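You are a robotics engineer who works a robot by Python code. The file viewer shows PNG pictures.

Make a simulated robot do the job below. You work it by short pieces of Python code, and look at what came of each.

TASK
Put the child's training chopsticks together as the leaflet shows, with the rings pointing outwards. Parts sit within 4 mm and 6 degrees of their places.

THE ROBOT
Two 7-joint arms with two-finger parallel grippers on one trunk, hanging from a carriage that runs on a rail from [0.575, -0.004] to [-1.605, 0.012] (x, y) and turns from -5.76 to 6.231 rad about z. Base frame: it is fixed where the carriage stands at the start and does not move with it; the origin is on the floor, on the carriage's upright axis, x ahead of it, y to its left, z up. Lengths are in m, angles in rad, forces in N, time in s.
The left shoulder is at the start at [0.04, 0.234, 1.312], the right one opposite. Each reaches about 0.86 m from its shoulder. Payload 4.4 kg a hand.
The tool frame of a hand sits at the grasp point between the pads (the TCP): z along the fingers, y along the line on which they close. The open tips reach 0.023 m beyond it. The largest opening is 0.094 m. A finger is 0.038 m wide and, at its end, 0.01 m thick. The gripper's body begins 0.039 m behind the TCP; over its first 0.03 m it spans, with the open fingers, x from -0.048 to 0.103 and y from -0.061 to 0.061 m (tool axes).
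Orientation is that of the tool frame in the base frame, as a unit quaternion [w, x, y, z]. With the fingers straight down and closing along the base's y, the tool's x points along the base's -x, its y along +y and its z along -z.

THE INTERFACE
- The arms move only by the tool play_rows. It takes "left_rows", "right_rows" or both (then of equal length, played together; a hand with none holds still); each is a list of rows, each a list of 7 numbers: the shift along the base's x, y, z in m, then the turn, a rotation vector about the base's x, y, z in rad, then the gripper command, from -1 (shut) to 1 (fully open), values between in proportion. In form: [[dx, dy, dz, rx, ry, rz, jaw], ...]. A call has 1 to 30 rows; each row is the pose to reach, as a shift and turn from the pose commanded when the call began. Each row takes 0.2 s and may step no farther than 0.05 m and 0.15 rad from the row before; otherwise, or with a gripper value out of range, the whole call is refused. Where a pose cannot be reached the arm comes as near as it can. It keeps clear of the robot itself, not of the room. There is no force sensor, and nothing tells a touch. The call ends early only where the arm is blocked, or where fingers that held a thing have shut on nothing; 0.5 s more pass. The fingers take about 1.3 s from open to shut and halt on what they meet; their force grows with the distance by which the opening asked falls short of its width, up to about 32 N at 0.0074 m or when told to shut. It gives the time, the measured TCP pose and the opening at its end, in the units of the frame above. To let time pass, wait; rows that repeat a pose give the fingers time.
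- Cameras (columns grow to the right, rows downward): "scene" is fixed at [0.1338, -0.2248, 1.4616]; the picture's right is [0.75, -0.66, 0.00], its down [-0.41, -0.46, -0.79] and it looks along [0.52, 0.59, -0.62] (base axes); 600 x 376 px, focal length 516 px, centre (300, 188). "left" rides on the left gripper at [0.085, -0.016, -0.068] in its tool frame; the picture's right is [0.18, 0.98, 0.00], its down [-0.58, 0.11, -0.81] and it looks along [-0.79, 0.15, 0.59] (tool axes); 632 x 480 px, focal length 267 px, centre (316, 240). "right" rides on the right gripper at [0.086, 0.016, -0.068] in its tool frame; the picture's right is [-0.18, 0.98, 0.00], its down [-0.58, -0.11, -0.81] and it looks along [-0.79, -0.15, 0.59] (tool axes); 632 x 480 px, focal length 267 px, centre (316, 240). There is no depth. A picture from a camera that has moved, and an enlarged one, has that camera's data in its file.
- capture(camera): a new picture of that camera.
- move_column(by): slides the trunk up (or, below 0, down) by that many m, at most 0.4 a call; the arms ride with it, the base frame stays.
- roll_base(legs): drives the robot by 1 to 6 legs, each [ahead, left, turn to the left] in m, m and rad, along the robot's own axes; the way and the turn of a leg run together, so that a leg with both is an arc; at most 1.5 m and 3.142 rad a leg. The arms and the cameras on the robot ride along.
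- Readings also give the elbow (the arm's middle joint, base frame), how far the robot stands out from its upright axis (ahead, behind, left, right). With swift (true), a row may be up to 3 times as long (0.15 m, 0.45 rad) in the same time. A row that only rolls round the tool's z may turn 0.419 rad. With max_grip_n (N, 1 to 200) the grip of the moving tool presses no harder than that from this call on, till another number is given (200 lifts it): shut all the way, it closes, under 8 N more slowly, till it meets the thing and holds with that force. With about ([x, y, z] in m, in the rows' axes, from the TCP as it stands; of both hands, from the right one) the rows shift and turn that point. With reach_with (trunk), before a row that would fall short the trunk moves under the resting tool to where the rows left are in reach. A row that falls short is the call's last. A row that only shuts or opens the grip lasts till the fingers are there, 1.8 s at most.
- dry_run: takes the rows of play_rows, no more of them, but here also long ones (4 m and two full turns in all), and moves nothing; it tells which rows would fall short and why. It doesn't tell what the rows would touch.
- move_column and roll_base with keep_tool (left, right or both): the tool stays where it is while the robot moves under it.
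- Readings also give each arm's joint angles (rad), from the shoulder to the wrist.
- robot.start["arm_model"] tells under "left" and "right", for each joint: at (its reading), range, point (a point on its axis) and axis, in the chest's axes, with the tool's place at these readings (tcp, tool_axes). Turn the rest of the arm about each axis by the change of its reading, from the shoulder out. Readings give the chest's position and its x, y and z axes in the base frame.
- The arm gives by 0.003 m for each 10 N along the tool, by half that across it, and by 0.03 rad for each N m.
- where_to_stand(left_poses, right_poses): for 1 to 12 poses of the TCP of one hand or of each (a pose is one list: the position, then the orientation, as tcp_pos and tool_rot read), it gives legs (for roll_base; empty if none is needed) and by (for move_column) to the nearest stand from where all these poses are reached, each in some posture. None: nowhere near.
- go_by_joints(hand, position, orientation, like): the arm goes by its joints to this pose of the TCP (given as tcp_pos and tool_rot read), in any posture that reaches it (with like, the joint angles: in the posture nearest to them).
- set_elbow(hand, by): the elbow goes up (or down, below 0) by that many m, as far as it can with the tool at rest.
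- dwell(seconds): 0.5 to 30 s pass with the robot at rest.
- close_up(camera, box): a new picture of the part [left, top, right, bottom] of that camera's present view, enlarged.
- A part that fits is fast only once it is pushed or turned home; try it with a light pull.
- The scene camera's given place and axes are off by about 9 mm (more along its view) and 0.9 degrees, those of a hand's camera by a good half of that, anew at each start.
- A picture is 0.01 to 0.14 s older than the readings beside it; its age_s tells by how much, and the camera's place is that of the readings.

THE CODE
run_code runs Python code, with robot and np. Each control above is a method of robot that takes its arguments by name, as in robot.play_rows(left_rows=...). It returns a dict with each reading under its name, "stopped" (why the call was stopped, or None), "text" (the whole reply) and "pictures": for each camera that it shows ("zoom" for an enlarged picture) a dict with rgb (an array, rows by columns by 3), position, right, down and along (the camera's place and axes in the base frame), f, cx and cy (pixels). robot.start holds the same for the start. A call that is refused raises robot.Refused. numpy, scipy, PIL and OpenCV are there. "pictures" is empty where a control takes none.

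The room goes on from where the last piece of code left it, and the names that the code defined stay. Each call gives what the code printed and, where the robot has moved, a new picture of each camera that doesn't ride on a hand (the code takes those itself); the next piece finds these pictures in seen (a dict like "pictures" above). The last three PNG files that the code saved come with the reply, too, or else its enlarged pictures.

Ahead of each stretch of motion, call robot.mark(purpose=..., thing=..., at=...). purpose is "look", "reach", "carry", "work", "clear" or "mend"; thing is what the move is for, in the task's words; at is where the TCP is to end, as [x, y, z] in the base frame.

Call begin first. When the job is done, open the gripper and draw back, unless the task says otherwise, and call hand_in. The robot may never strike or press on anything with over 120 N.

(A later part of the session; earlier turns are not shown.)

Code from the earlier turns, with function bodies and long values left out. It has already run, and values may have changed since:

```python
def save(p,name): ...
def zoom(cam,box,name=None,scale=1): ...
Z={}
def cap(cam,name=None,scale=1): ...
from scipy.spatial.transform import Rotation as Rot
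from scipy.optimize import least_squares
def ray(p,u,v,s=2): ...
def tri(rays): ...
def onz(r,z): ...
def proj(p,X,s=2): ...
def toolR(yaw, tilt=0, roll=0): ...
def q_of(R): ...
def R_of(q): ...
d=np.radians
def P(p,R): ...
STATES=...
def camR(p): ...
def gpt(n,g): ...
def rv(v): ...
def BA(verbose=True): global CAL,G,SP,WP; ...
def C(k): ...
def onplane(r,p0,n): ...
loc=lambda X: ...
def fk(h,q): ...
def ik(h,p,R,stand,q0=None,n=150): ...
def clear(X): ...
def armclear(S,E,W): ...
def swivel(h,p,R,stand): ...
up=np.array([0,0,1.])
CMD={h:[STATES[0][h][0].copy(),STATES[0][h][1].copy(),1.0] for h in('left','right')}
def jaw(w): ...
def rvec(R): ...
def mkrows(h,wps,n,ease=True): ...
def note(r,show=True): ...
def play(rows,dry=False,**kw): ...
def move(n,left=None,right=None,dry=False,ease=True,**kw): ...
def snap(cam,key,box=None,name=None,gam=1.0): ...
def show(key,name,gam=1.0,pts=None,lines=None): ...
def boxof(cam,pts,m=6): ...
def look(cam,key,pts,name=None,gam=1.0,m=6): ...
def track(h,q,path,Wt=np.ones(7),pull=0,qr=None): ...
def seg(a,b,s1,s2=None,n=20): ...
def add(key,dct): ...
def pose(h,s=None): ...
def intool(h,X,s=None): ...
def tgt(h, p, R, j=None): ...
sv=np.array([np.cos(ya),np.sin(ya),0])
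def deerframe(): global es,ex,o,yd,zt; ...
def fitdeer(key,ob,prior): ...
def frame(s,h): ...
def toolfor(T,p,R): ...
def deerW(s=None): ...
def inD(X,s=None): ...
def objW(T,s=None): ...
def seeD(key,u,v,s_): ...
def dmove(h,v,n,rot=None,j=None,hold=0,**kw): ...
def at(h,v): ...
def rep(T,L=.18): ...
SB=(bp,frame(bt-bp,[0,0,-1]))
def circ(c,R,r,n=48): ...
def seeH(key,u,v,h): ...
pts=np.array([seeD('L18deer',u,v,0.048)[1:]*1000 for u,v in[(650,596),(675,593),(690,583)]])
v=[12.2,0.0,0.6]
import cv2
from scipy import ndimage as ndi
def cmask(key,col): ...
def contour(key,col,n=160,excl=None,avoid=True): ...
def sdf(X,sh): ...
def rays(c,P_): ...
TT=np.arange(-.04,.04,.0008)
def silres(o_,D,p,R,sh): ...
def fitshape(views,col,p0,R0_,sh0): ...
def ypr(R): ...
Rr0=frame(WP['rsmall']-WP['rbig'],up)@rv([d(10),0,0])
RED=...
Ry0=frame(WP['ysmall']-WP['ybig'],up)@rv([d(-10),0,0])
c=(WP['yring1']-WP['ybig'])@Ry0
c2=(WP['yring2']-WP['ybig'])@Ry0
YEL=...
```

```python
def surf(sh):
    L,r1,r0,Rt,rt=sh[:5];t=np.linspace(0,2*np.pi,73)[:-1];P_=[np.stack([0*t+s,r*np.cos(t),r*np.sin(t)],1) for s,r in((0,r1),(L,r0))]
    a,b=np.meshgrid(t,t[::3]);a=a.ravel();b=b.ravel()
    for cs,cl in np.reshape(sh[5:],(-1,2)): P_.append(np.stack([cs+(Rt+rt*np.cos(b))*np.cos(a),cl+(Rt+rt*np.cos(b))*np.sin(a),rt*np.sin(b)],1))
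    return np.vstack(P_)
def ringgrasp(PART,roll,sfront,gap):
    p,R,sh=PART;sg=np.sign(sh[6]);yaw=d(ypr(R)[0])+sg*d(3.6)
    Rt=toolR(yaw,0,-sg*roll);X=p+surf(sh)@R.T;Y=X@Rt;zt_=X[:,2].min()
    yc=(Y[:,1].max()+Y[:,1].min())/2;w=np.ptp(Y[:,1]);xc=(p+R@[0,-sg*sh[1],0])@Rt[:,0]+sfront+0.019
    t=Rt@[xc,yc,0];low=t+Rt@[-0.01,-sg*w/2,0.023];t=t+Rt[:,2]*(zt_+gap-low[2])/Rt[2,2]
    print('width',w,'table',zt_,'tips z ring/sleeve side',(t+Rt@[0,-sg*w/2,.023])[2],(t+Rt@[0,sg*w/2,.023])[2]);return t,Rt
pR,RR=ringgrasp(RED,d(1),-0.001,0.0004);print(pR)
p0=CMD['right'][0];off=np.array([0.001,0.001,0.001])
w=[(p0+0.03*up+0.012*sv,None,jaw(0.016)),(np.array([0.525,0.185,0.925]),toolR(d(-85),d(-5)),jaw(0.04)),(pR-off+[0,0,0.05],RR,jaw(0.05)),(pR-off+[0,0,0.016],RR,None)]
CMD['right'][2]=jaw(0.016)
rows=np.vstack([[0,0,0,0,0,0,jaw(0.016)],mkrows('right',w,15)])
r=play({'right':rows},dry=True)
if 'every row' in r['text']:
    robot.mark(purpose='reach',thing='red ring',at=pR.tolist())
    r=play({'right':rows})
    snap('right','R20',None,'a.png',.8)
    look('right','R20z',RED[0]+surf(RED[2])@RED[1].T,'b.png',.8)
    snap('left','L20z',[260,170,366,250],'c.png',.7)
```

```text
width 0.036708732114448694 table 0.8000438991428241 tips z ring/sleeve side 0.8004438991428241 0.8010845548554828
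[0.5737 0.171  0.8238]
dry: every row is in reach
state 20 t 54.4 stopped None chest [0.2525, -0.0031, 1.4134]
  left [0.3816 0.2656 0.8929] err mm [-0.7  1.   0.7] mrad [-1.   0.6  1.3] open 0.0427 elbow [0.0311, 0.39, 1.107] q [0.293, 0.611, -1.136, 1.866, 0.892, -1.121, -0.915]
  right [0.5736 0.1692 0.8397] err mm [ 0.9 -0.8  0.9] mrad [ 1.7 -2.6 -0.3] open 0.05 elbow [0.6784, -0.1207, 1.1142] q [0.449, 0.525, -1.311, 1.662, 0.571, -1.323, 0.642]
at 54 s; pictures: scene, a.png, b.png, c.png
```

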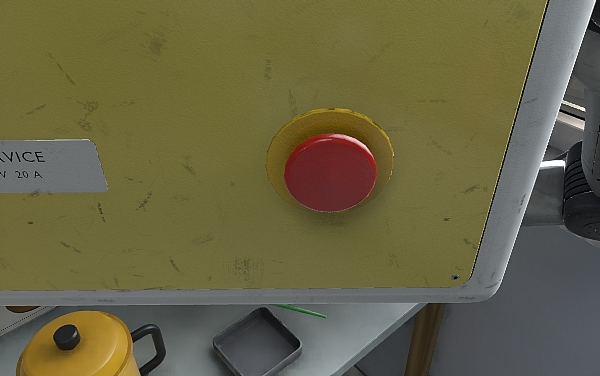

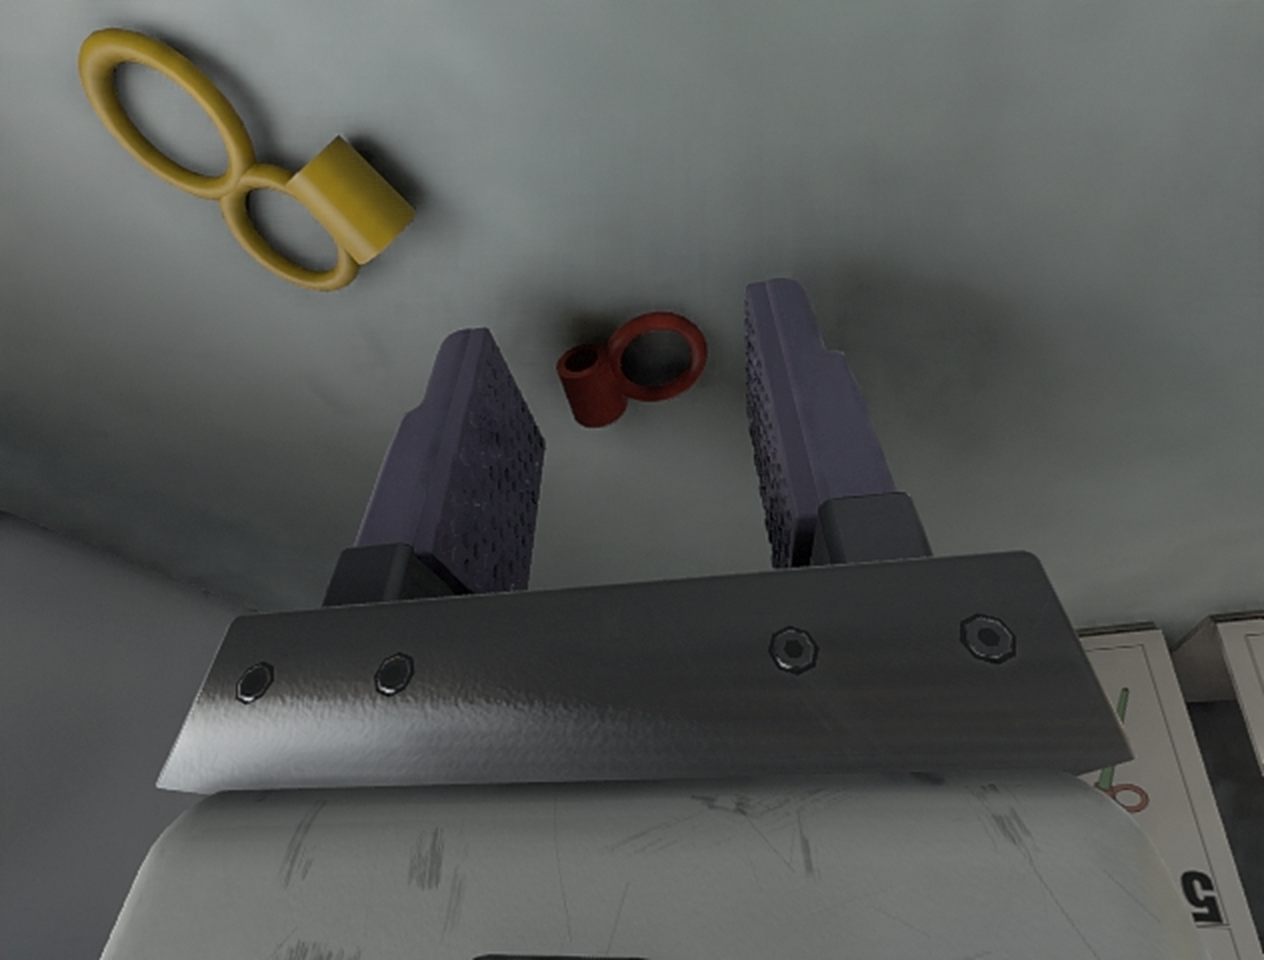

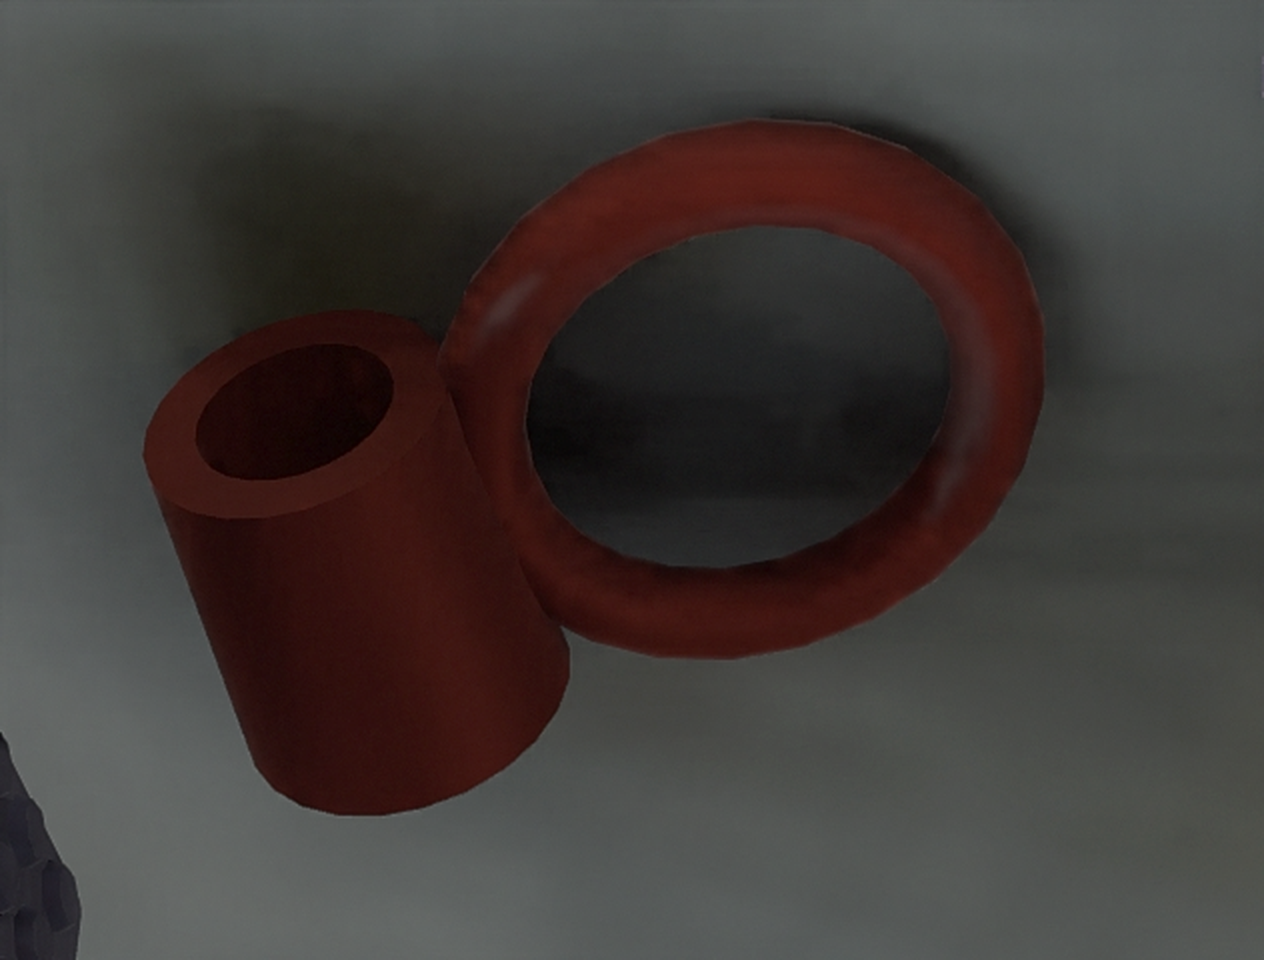

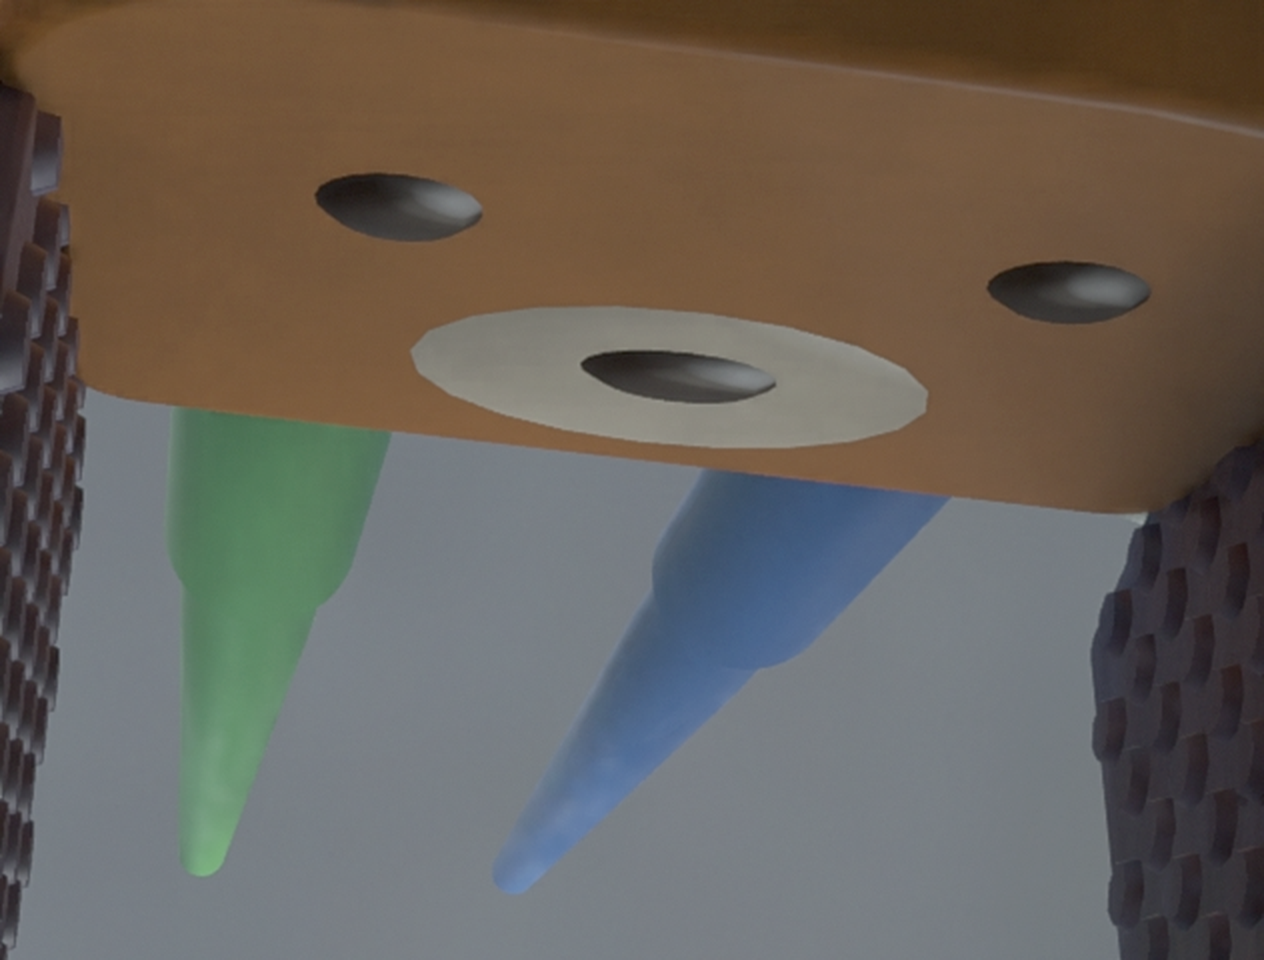

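```python
look('right','R20y',YEL[0]+surf(YEL[2])@YEL[1].T)
print('tips',seeD('L20z',202,856,0.1635)*1000,seeD('L20z',513,873,0.1635)*1000)
def lsq(res,n,steps):
    return least_squares(res,np.zeros(n),loss='soft_l1',x_scale=1e-3,max_nfev=40,jac=lambda x:np.stack([(res(x+e)-res(x-e))/(2*e.max()) for e in np.diag(steps)],1))
def fithand(items,h='right'):
    s_=Z[items[0][0]]['st'];SP.pop((s_,h),None);tp,tR=STATES[s_][h]
    RS=[(rays(C(k),contour(k,col,excl=e)),PART) for k,col,e,PART in items]
    def res(x):
        Q=rv(x[3:]);return np.r_[np.concatenate([silres(tp+x[:3]+Q@(o_-tp),D@Q.T,*PART)/.0004 for (o_,D),PART in RS]),x[:3]/.0007,x[3:]/.002]
    s=lsq(res,6,[5e-5]*3+[5e-4]*3);print('hand corr',s.x*1000,'med',np.median(np.abs(s.fun))*.4);SP[s_,h]=(tp+s.x[:3],rv(s.x[3:])@tR)
def fitpart(views,col,PART,sp=.002,sr=.1):
    p0,R0_,sh=PART;RS=[rays(C(k),contour(k,col,excl=e)) for k,e in views]
    def res(x): return np.r_[np.concatenate([silres(o_,D,p0+x[:3],rv(x[3:])@R0_,sh)/.00015 for o_,D in RS]),x[:3]/sp,x[3:]/sr]
    s=lsq(res,6,[5e-5]*3+[2e-3]*3);print('part corr mm',s.x[:3]*1000,'deg (own axes)',np.degrees(s.x[3:]@R0_),'med',np.median(np.abs(s.fun))*.15)
    return p0+s.x[:3],rv(s.x[3:])@R0_,sh
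fithand([('R20z','red',[(190,335,400,485)],RED),('R20y','yel',None,YEL)])
_=fitpart([('R20z',[(190,335,400,485)])],'red',RED);_=fitpart([('R20y',None)],'yel',YEL)
RED=fitshape([('rings',[(325,300,385,360)]),('Rrings',[(810,360,850,450)]),('R1red',[(495,375,615,450)]),('R6red',[(200,280,455,435)]),('Lrings',[(885,430,945,520)]),('L6rings',[(755,250,900,415)]),('R20z',[(190,335,400,485)]),('R20z',[(190,335,400,485)])],'red',*RED)
print(RED[0],ypr(RED[1]),RED[2]*1000)
YEL=fitshape([('rings',[(800,470,850,545)]),('Rrings',None),('R1yel',[(765,575,910,635)]),('Lrings',[(400,480,500,575)]),('R20y',None)],'yel',*YEL)
print(YEL[0],ypr(YEL[1]),YEL[2]*1000)
pR,RR=ringgrasp(RED,d(1),-0.001,0.0004);print(pR,pose('right')[0]);show('R20y','a.png')
```

```text
tips [163.5    -15.6052   1.8594] [163.5     12.4041   0.6695]
hand corr [-1.1799  1.1954  0.1559 -1.2586 -0.2717  2.726 ] med 0.043809110585744465
part corr mm [0.0239 0.0083 0.0458] deg (own axes) [ 0.0867  0.3408 -0.0533] med 0.030506526401565554
part corr mm [-0.2307 -0.0667  0.2466] deg (own axes) [-0.0714  0.0297  0.133 ] med 0.0413809384895113
rms mm 0.03954070326276683 view offs [ 0.1  -0.16  0.04 -0.26 -0.04 -0.12 -0.2  -0.   -0.06 -0.05  0.    0.03  0.   -0.01  0.   -0.01]
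[0.5886 0.1857 0.8076] [-99.454    3.6215   9.5435] [ 15.7874   7.43     6.5105  10.8932   1.9223   9.9365 -17.3766]
rms mm 0.055195177699564994 view offs [-0.03 -0.19  0.3  -0.25 -0.16 -0.09 -0.04 -0.18 -0.02 -0.  ]
[0.6056 0.1271 0.8077] [-81.5949   3.6727  -6.9053] [15.9225  7.5228  6.5355 10.8729  1.9908 10.0632 17.4446 31.9952 17.3978]
width 0.03670112556921057 table 0.800063562202038 tips z ring/sleeve side 0.800463562202038 0.8011040851621776
[0.5737 0.1711 0.8238] [0.5724 0.1704 0.8399]
at 54 s; pictures: a.png
```

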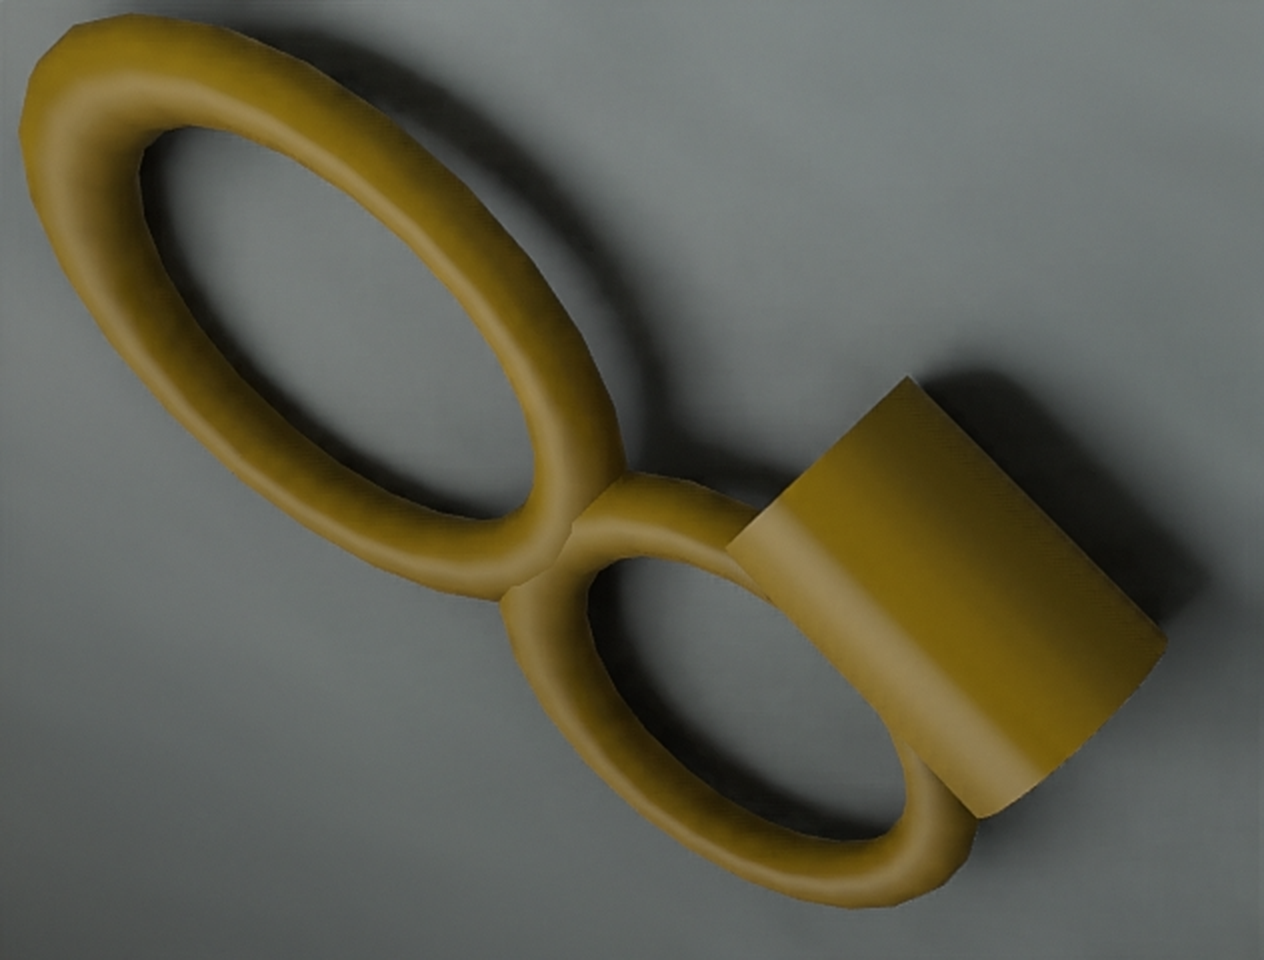

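```python
t=tgt('right',pR,RR,jaw(0.044))
robot.mark(purpose='reach',thing='red ring',at=pR.tolist())
r=move(4,right=[t])
look('right','R21z',RED[0]+surf(RED[2])@RED[1].T,'b.png',.7,m=10);look('right','R21y',YEL[0]+surf(YEL[2])@YEL[1].T)
def exc(key,PART,big=False):
    p,R,sh=PART;uv=proj(C(key),circ(p+(0 if big else sh[0])*R[:,0],R,0.0055 if big else 0.0047));return [tuple(np.r_[uv.min(0),uv.max(0)])]
fithand([('R21z','red',exc('R21z',RED),RED),('R21y','yel',None,YEL)])
print((pose('right')[0]-pR)*1000,rvec(pose('right')[1]@RR.T)*1000)
```

```text
state 21 t 55.6 stopped None chest [0.2525, -0.003, 1.4134]
  left [0.3816 0.2658 0.8929] err mm [-0.7  1.2  0.7] mrad [-1.   0.6  1.3] open 0.0427 elbow [0.0311, 0.39, 1.107] q [0.293, 0.611, -1.136, 1.866, 0.892, -1.121, -0.915]
  right [0.5746 0.1704 0.8249] err mm [ 0.6 -0.3  2.2] mrad [ 2.5 -2.8 -5.1] open 0.044 elbow [0.6723, -0.1123, 1.1068] q [0.438, 0.508, -1.311, 1.602, 0.564, -1.285, 0.63]
hand corr [ 0.5681  0.5871 -0.7618 -2.0244 -1.0729  5.1133] med 0.04335814679149288
[ 1.4734 -0.103   0.3579] [ 0.0559 -0.9533 -2.4067]
at 56 s; pictures: scene, b.png
```

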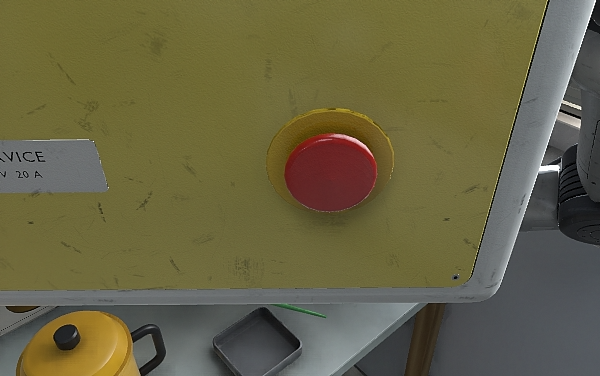

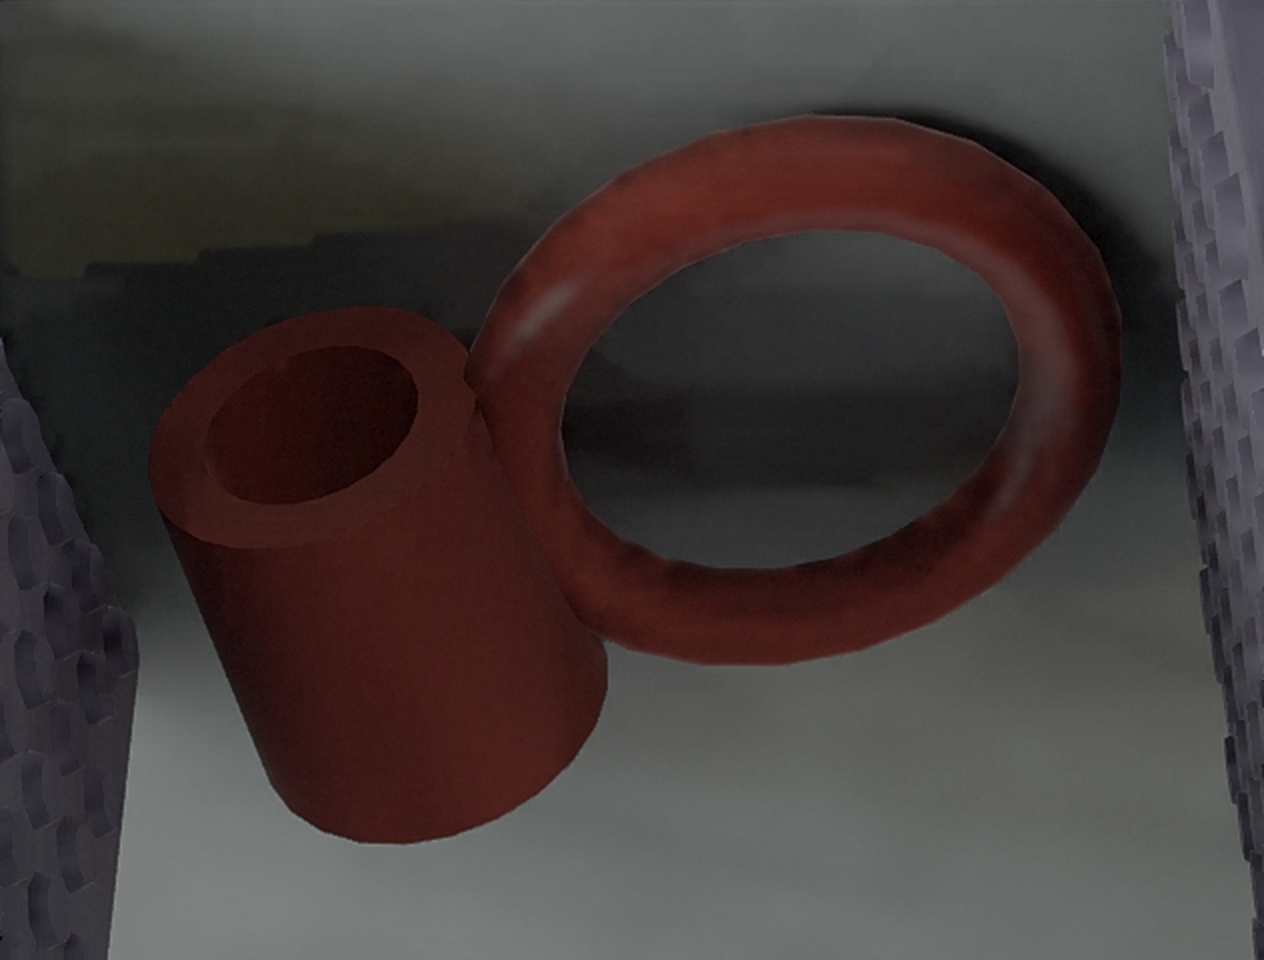

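```python
robot.mark(purpose='reach',thing='red ring',at=pR.tolist())
r=play({'right':[[-0.0008,0,-0.0005,0,0,0,jaw(0.04)],[-0.0008,0,-0.0005,0,0,0,-1]]})
look('right','R22z',RED[0]+surf(RED[2])@RED[1].T,'b.png',.7,m=10);look('right','R22y',YEL[0]+surf(YEL[2])@YEL[1].T)
fithand([('R22y','yel',None,YEL)])
R2=fitpart([('R22z',exc('R22z',RED))],'red',RED)
def totool(PART,s=None):
    tp,tR=pose('right',s);return (tR.T@(PART[0]-tp),tR.T@PART[1],PART[2])
RT=totool(R2);print(RT[0],ypr(R2[1]));Y=RT[0]+surf(RT[2])@RT[1].T;print(Y[Y[:,1].argmax()],Y[Y[:,1].argmin()])
```

```text
state 22 t 56.6 stopped None chest [0.2525, -0.0031, 1.4134]
  left [0.3816 0.2656 0.8929] err mm [-0.7  1.   0.7] mrad [-1.   0.6  1.3] open 0.0427 elbow [0.0311, 0.39, 1.107] q [0.293, 0.611, -1.136, 1.866, 0.892, -1.121, -0.915]
  right [0.5748 0.1709 0.8238] err mm [1.6 0.2 1.6] mrad [-0.3 -2.5 -5.2] open 0.0357 elbow [0.6686, -0.1146, 1.1062] q [0.438, 0.506, -1.311, 1.599, 0.564, -1.283, 0.63]
hand corr [ 0.0166  1.046  -0.3997 -0.2516 -0.1941  1.4024] med 0.053289000109288456
part corr mm [1.1254 0.4215 0.025 ] deg (own axes) [ 0.8175  0.3388 -0.4419] med 0.041268924687688745
[-0.0173 -0.0109  0.016 ] [-99.8317   4.0315  10.3357]
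[-0.007   0.0183  0.021 ] [-0.002  -0.0183  0.0172]
at 57 s; pictures: scene, b.png
```

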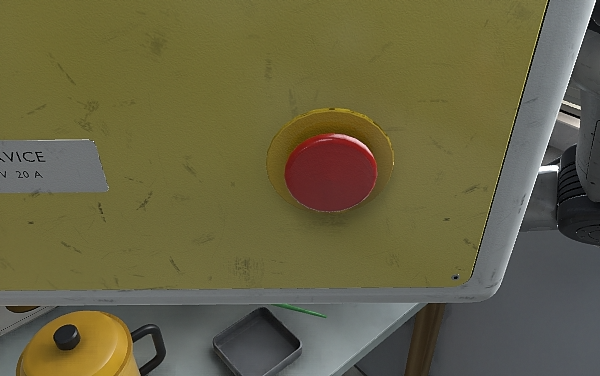

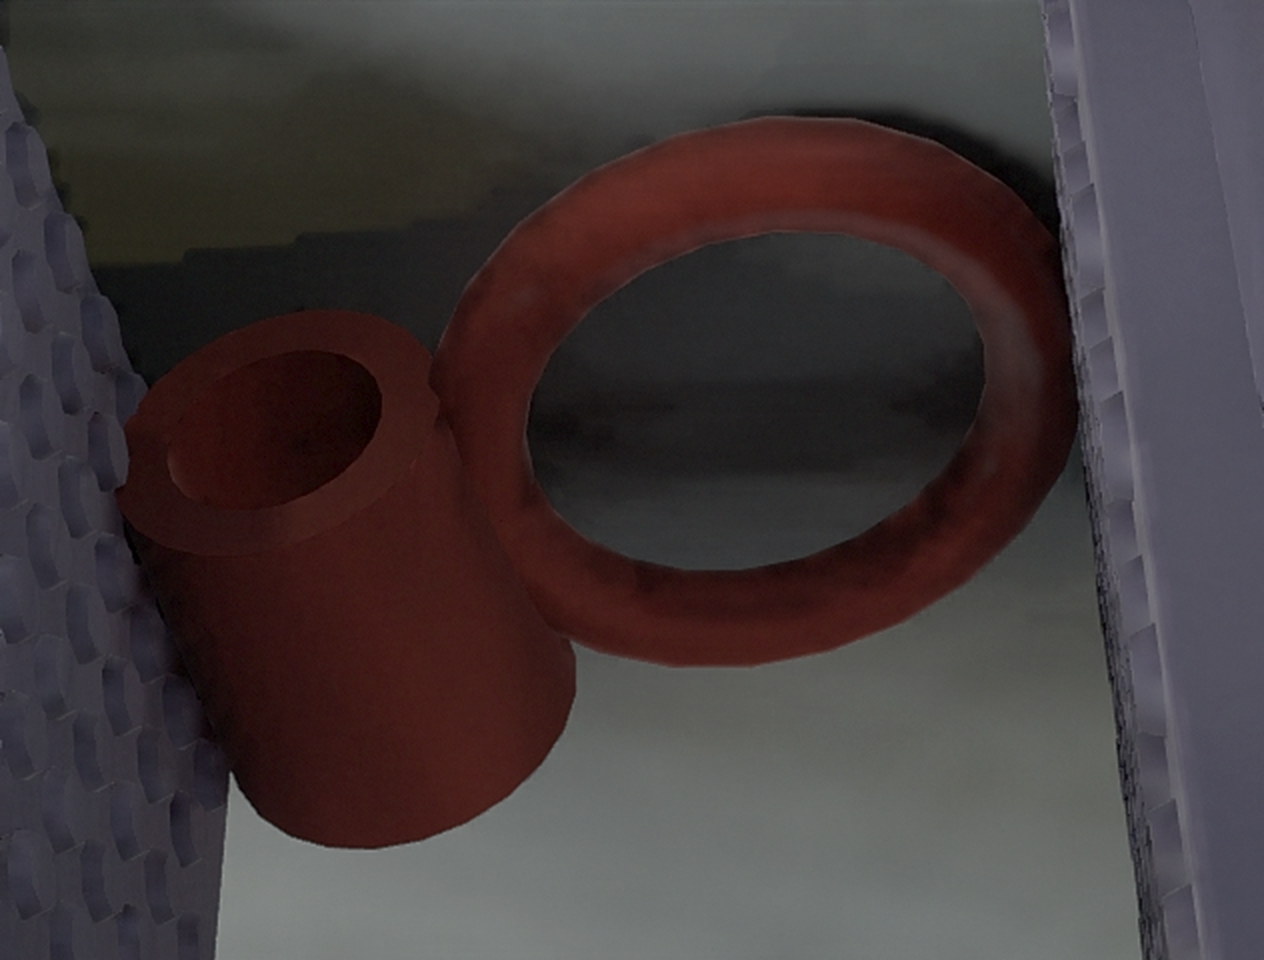

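```python
Dp,DR=deerW()
def axisframe(l0,tip):
    b=np.array([0,l0,0.])/1000;t=np.array(tip)/1000;return b,frame(t-b,[0,0,1])
gb,gF=axisframe(-12.85,[163.5,-15.6,1.86])
def ringpose(T,b,F,s_,dl=0,dh=0):
    Dp,DR=deerW();return toolfor(T,Dp+DR@(b+F@np.array([s_,dl,dh])/1000),DR@F)
pt,Rt=ringpose(RT,gb,gF,173);off=np.array([0.001,0.001,0.001]);p0=CMD['right'][0]
w=[(p0+[0,-0.004,0.025],None,None),(ringpose(RT,gb,gF,186,70,-3)[0]-off,rv(0.75*rvec(Rt@CMD['right'][1].T))@CMD['right'][1],None),(ringpose(RT,gb,gF,181,20,0)[0]-off,Rt,None),(pt-off,Rt,None)]
rows=mkrows('right',w,17)
fc=np.array([[x,y,z] for x in(-.019,.019) for y in(-.029,.029) for z in(0.023,-.01)])
for a in rows[2::2]:
    X=inD(p0+a[:3]+fc@(rv(a[3:6])@CMD['right'][1]).T)*1000;print(np.round(X.min(0)),np.round(X.max(0)))
r=play({'right':rows},dry=True)
```

```text
[133.  81. -43.] [201. 150.  -9.]
[141.  73. -30.] [208. 141.   4.]
[152.  56. -20.] [217. 127.  15.]
[165.  34. -14.] [224. 105.  25.]
[175.  12. -11.] [229.  82.  31.]
[179. -14.  -9.] [227.  53.  35.]
[174. -42.  -9.] [219.  23.  36.]
[166. -60.  -9.] [211.   5.  36.]
dry: every row is in reach
at 57 s; pictures: scene
```

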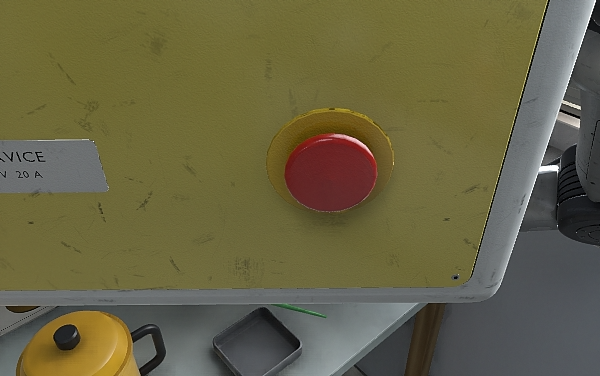

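```python
robot.mark(purpose='carry',thing='red ring',at=pt.tolist())
r=play({'right':rows})
def partW(T,s=None): return (*objW(T,s),T[2])
def pts_of(PART): return PART[0]+surf(PART[2])@PART[1].T
def partD(PART):
    Dp,DR=deerW();return inD(PART[0])*1000,ypr(DR.T@PART[1])
PW=partW(RT);print(partD(PW))
look('right','R23z',np.vstack([pts_of(PW),deerW()[0]+deerW()[1]@[.155,-.0156,0]]),'a.png',.7,m=10)
look('left','L23z',pts_of(PW),'b.png',.7,m=10)
look('scene','S23z',pts_of(PW),'c.png',.7,m=10)
```

```text
state 23 t 60.4 stopped None chest [0.2528, -0.0024, 1.4117]
  left [0.3815 0.2658 0.893 ] err mm [-0.8  1.2  0.8] mrad [-1.   0.6  1.3] open 0.0427 elbow [0.0301, 0.3881, 1.1072] q [0.293, 0.613, -1.136, 1.869, 0.892, -1.121, -0.913]
  right [0.4615 0.0766 0.8908] err mm [0.1 1.3 0.5] mrad [ 1.  -2.1 -3.6] open 0.0357 elbow [0.6861, -0.1432, 1.1158] q [0.447, 0.595, -1.536, 2.018, 0.648, -1.496, 0.288]
(array([172.559 , -16.2972,   1.3526]), array([-1.1689, -0.6575,  0.1325]))
at 60 s; pictures: scene, a.png, b.png, c.png
```

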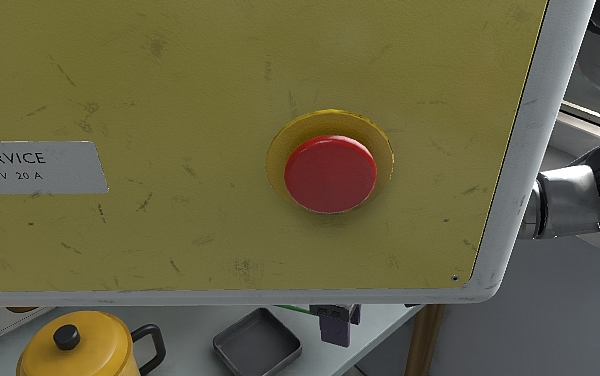

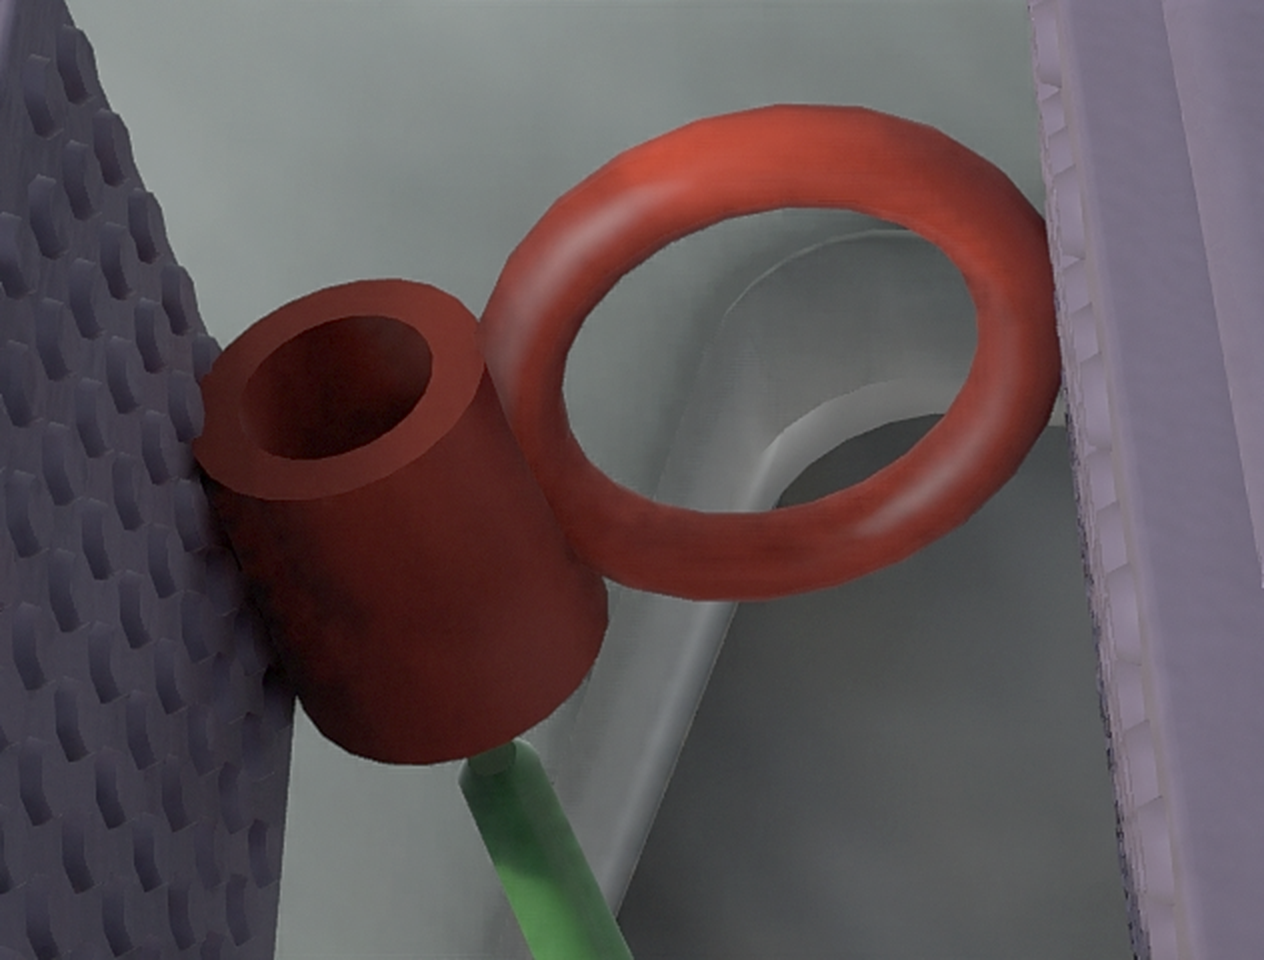

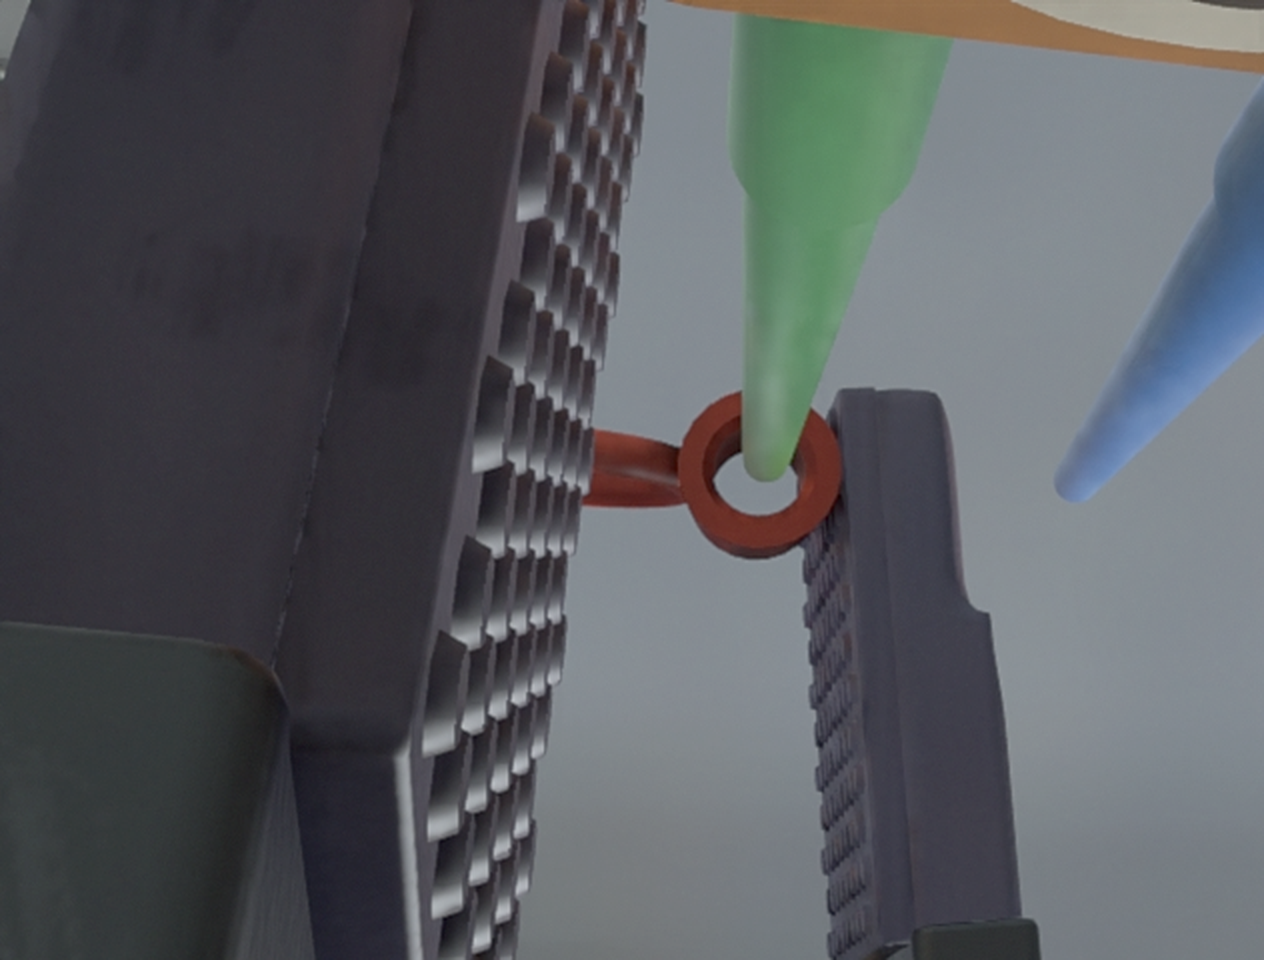

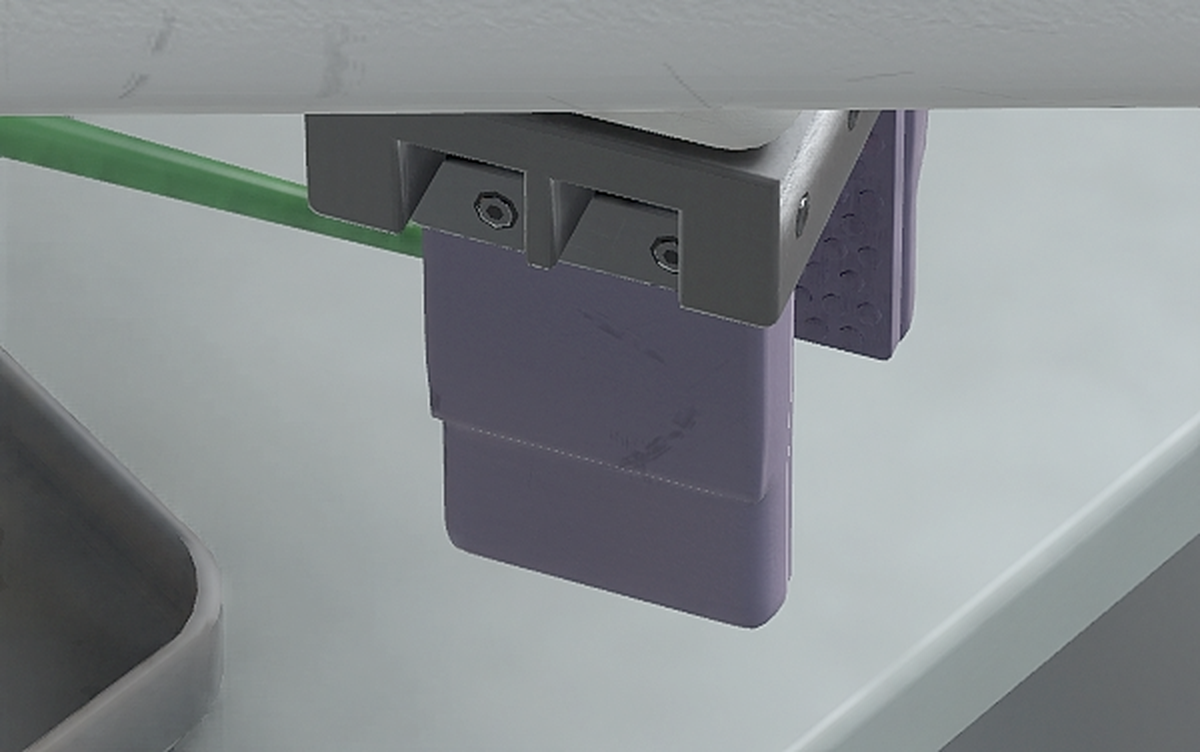

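```python
PW=fitpart([('R23z',exc('R23z',PW))],'red',PW);RT=totool(PW);print(partD(PW))
m=seeD('L23z',760,469,0.1726)*1000;tp_=seeD('L23z',764,461,0.1635)*1000;print('mouth',m,'tip',tp_,'tip by right',seeH('R23z',491,757,0.0019))
gb,gF=axisframe(-12.85,tp_)
def onaxis(b,F,s_): return b*1000+F[:,0]*s_/F[0,0]
def slide(T,m,b,F,ss,droll=0):
    # rows that take the mouth (now at m in the topper's frame) along the stick's axis
    Dp,DR=deerW();pw,Rw=objW(T);dr=rvec(DR@F@rv([droll,0,0])@Rw.T);lever=pose('right')[0]-pw
    return np.array([np.r_[DR@(onaxis(b,F,s_)-m)/1000+rv(dr)@lever-lever,dr,-1] for s_ in ss])
rows=slide(RT,m,gb,gF,[170,166,161,155,148,139,128,116,104,93,83,75,68,63,60]);print(rows[0])
if np.linalg.norm(rows[0][3:6])<0.03 and np.linalg.norm(onaxis(gb,gF,172.6)-m)<1.5:
    robot.mark(purpose='carry',thing='red ring',at=(CMD['right'][0]+rows[-1][:3]).tolist())
    r=play({'right':rows});rep(RT,.016)
    PW=partW(RT);look('right','R24z',np.vstack([pts_of(PW),deerW()[0]+deerW()[1]@[.04,-.0136,0.005]]),'a.png',.7,m=10)
    PW=fitpart([('R24z',[(0,0,560,520)])],'red',PW);print(partD(PW))
    snap('left','L24z',[250,170,356,250],'b.png',.7)
```

```text
part corr mm [-0.0065 -0.1507  0.1874] deg (own axes) [-0.5129 -0.4979  0.7941] med 0.03638278090531606
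(array([172.6862, -16.3785,   1.5399]), array([-0.3736, -1.1536, -0.3931]))
mouth [172.6    -15.788    1.1756] tip [163.5    -15.4763   1.7192] tip by right [164.718  -15.5875   1.9   ]
[-0.0013  0.0021  0.0004  0.0117 -0.0013 -0.0094 -1.    ]
state 24 t 63.8 stopped None chest [0.2528, -0.0025, 1.4114]
  left [0.3815 0.2657 0.8929] err mm [-0.8  1.1  0.7] mrad [-1.   0.6  1.3] open 0.0427 elbow [0.0301, 0.3881, 1.1072] q [0.293, 0.613, -1.134, 1.869, 0.892, -1.122, -0.913]
  right [0.4064 0.1733 0.8904] err mm [-0.1 -0.3  0.9] mrad [ 0.1  1.2 -1. ] open 0.0357 elbow [0.636, -0.0494, 1.0903] q [0.503, 0.307, -1.513, 1.798, 0.691, -1.56, 0.312]
obj in deer [ 61.1763 -15.3798   1.4872] [ 77.1741 -15.5946   1.6436]  defl L [-1.382  -0.146   0.7035] R [ 0.1877 -0.1812  0.8785]
part corr mm [ 0.1022 -0.0838  0.0937] deg (own axes) [ 0.2406  0.1015 -0.3031] med 0.03792329790983811
(array([ 61.3001, -15.3334,   1.5809]), array([-1.0725, -0.4588,  0.0566]))
at 64 s; pictures: scene, a.png, b.png
```

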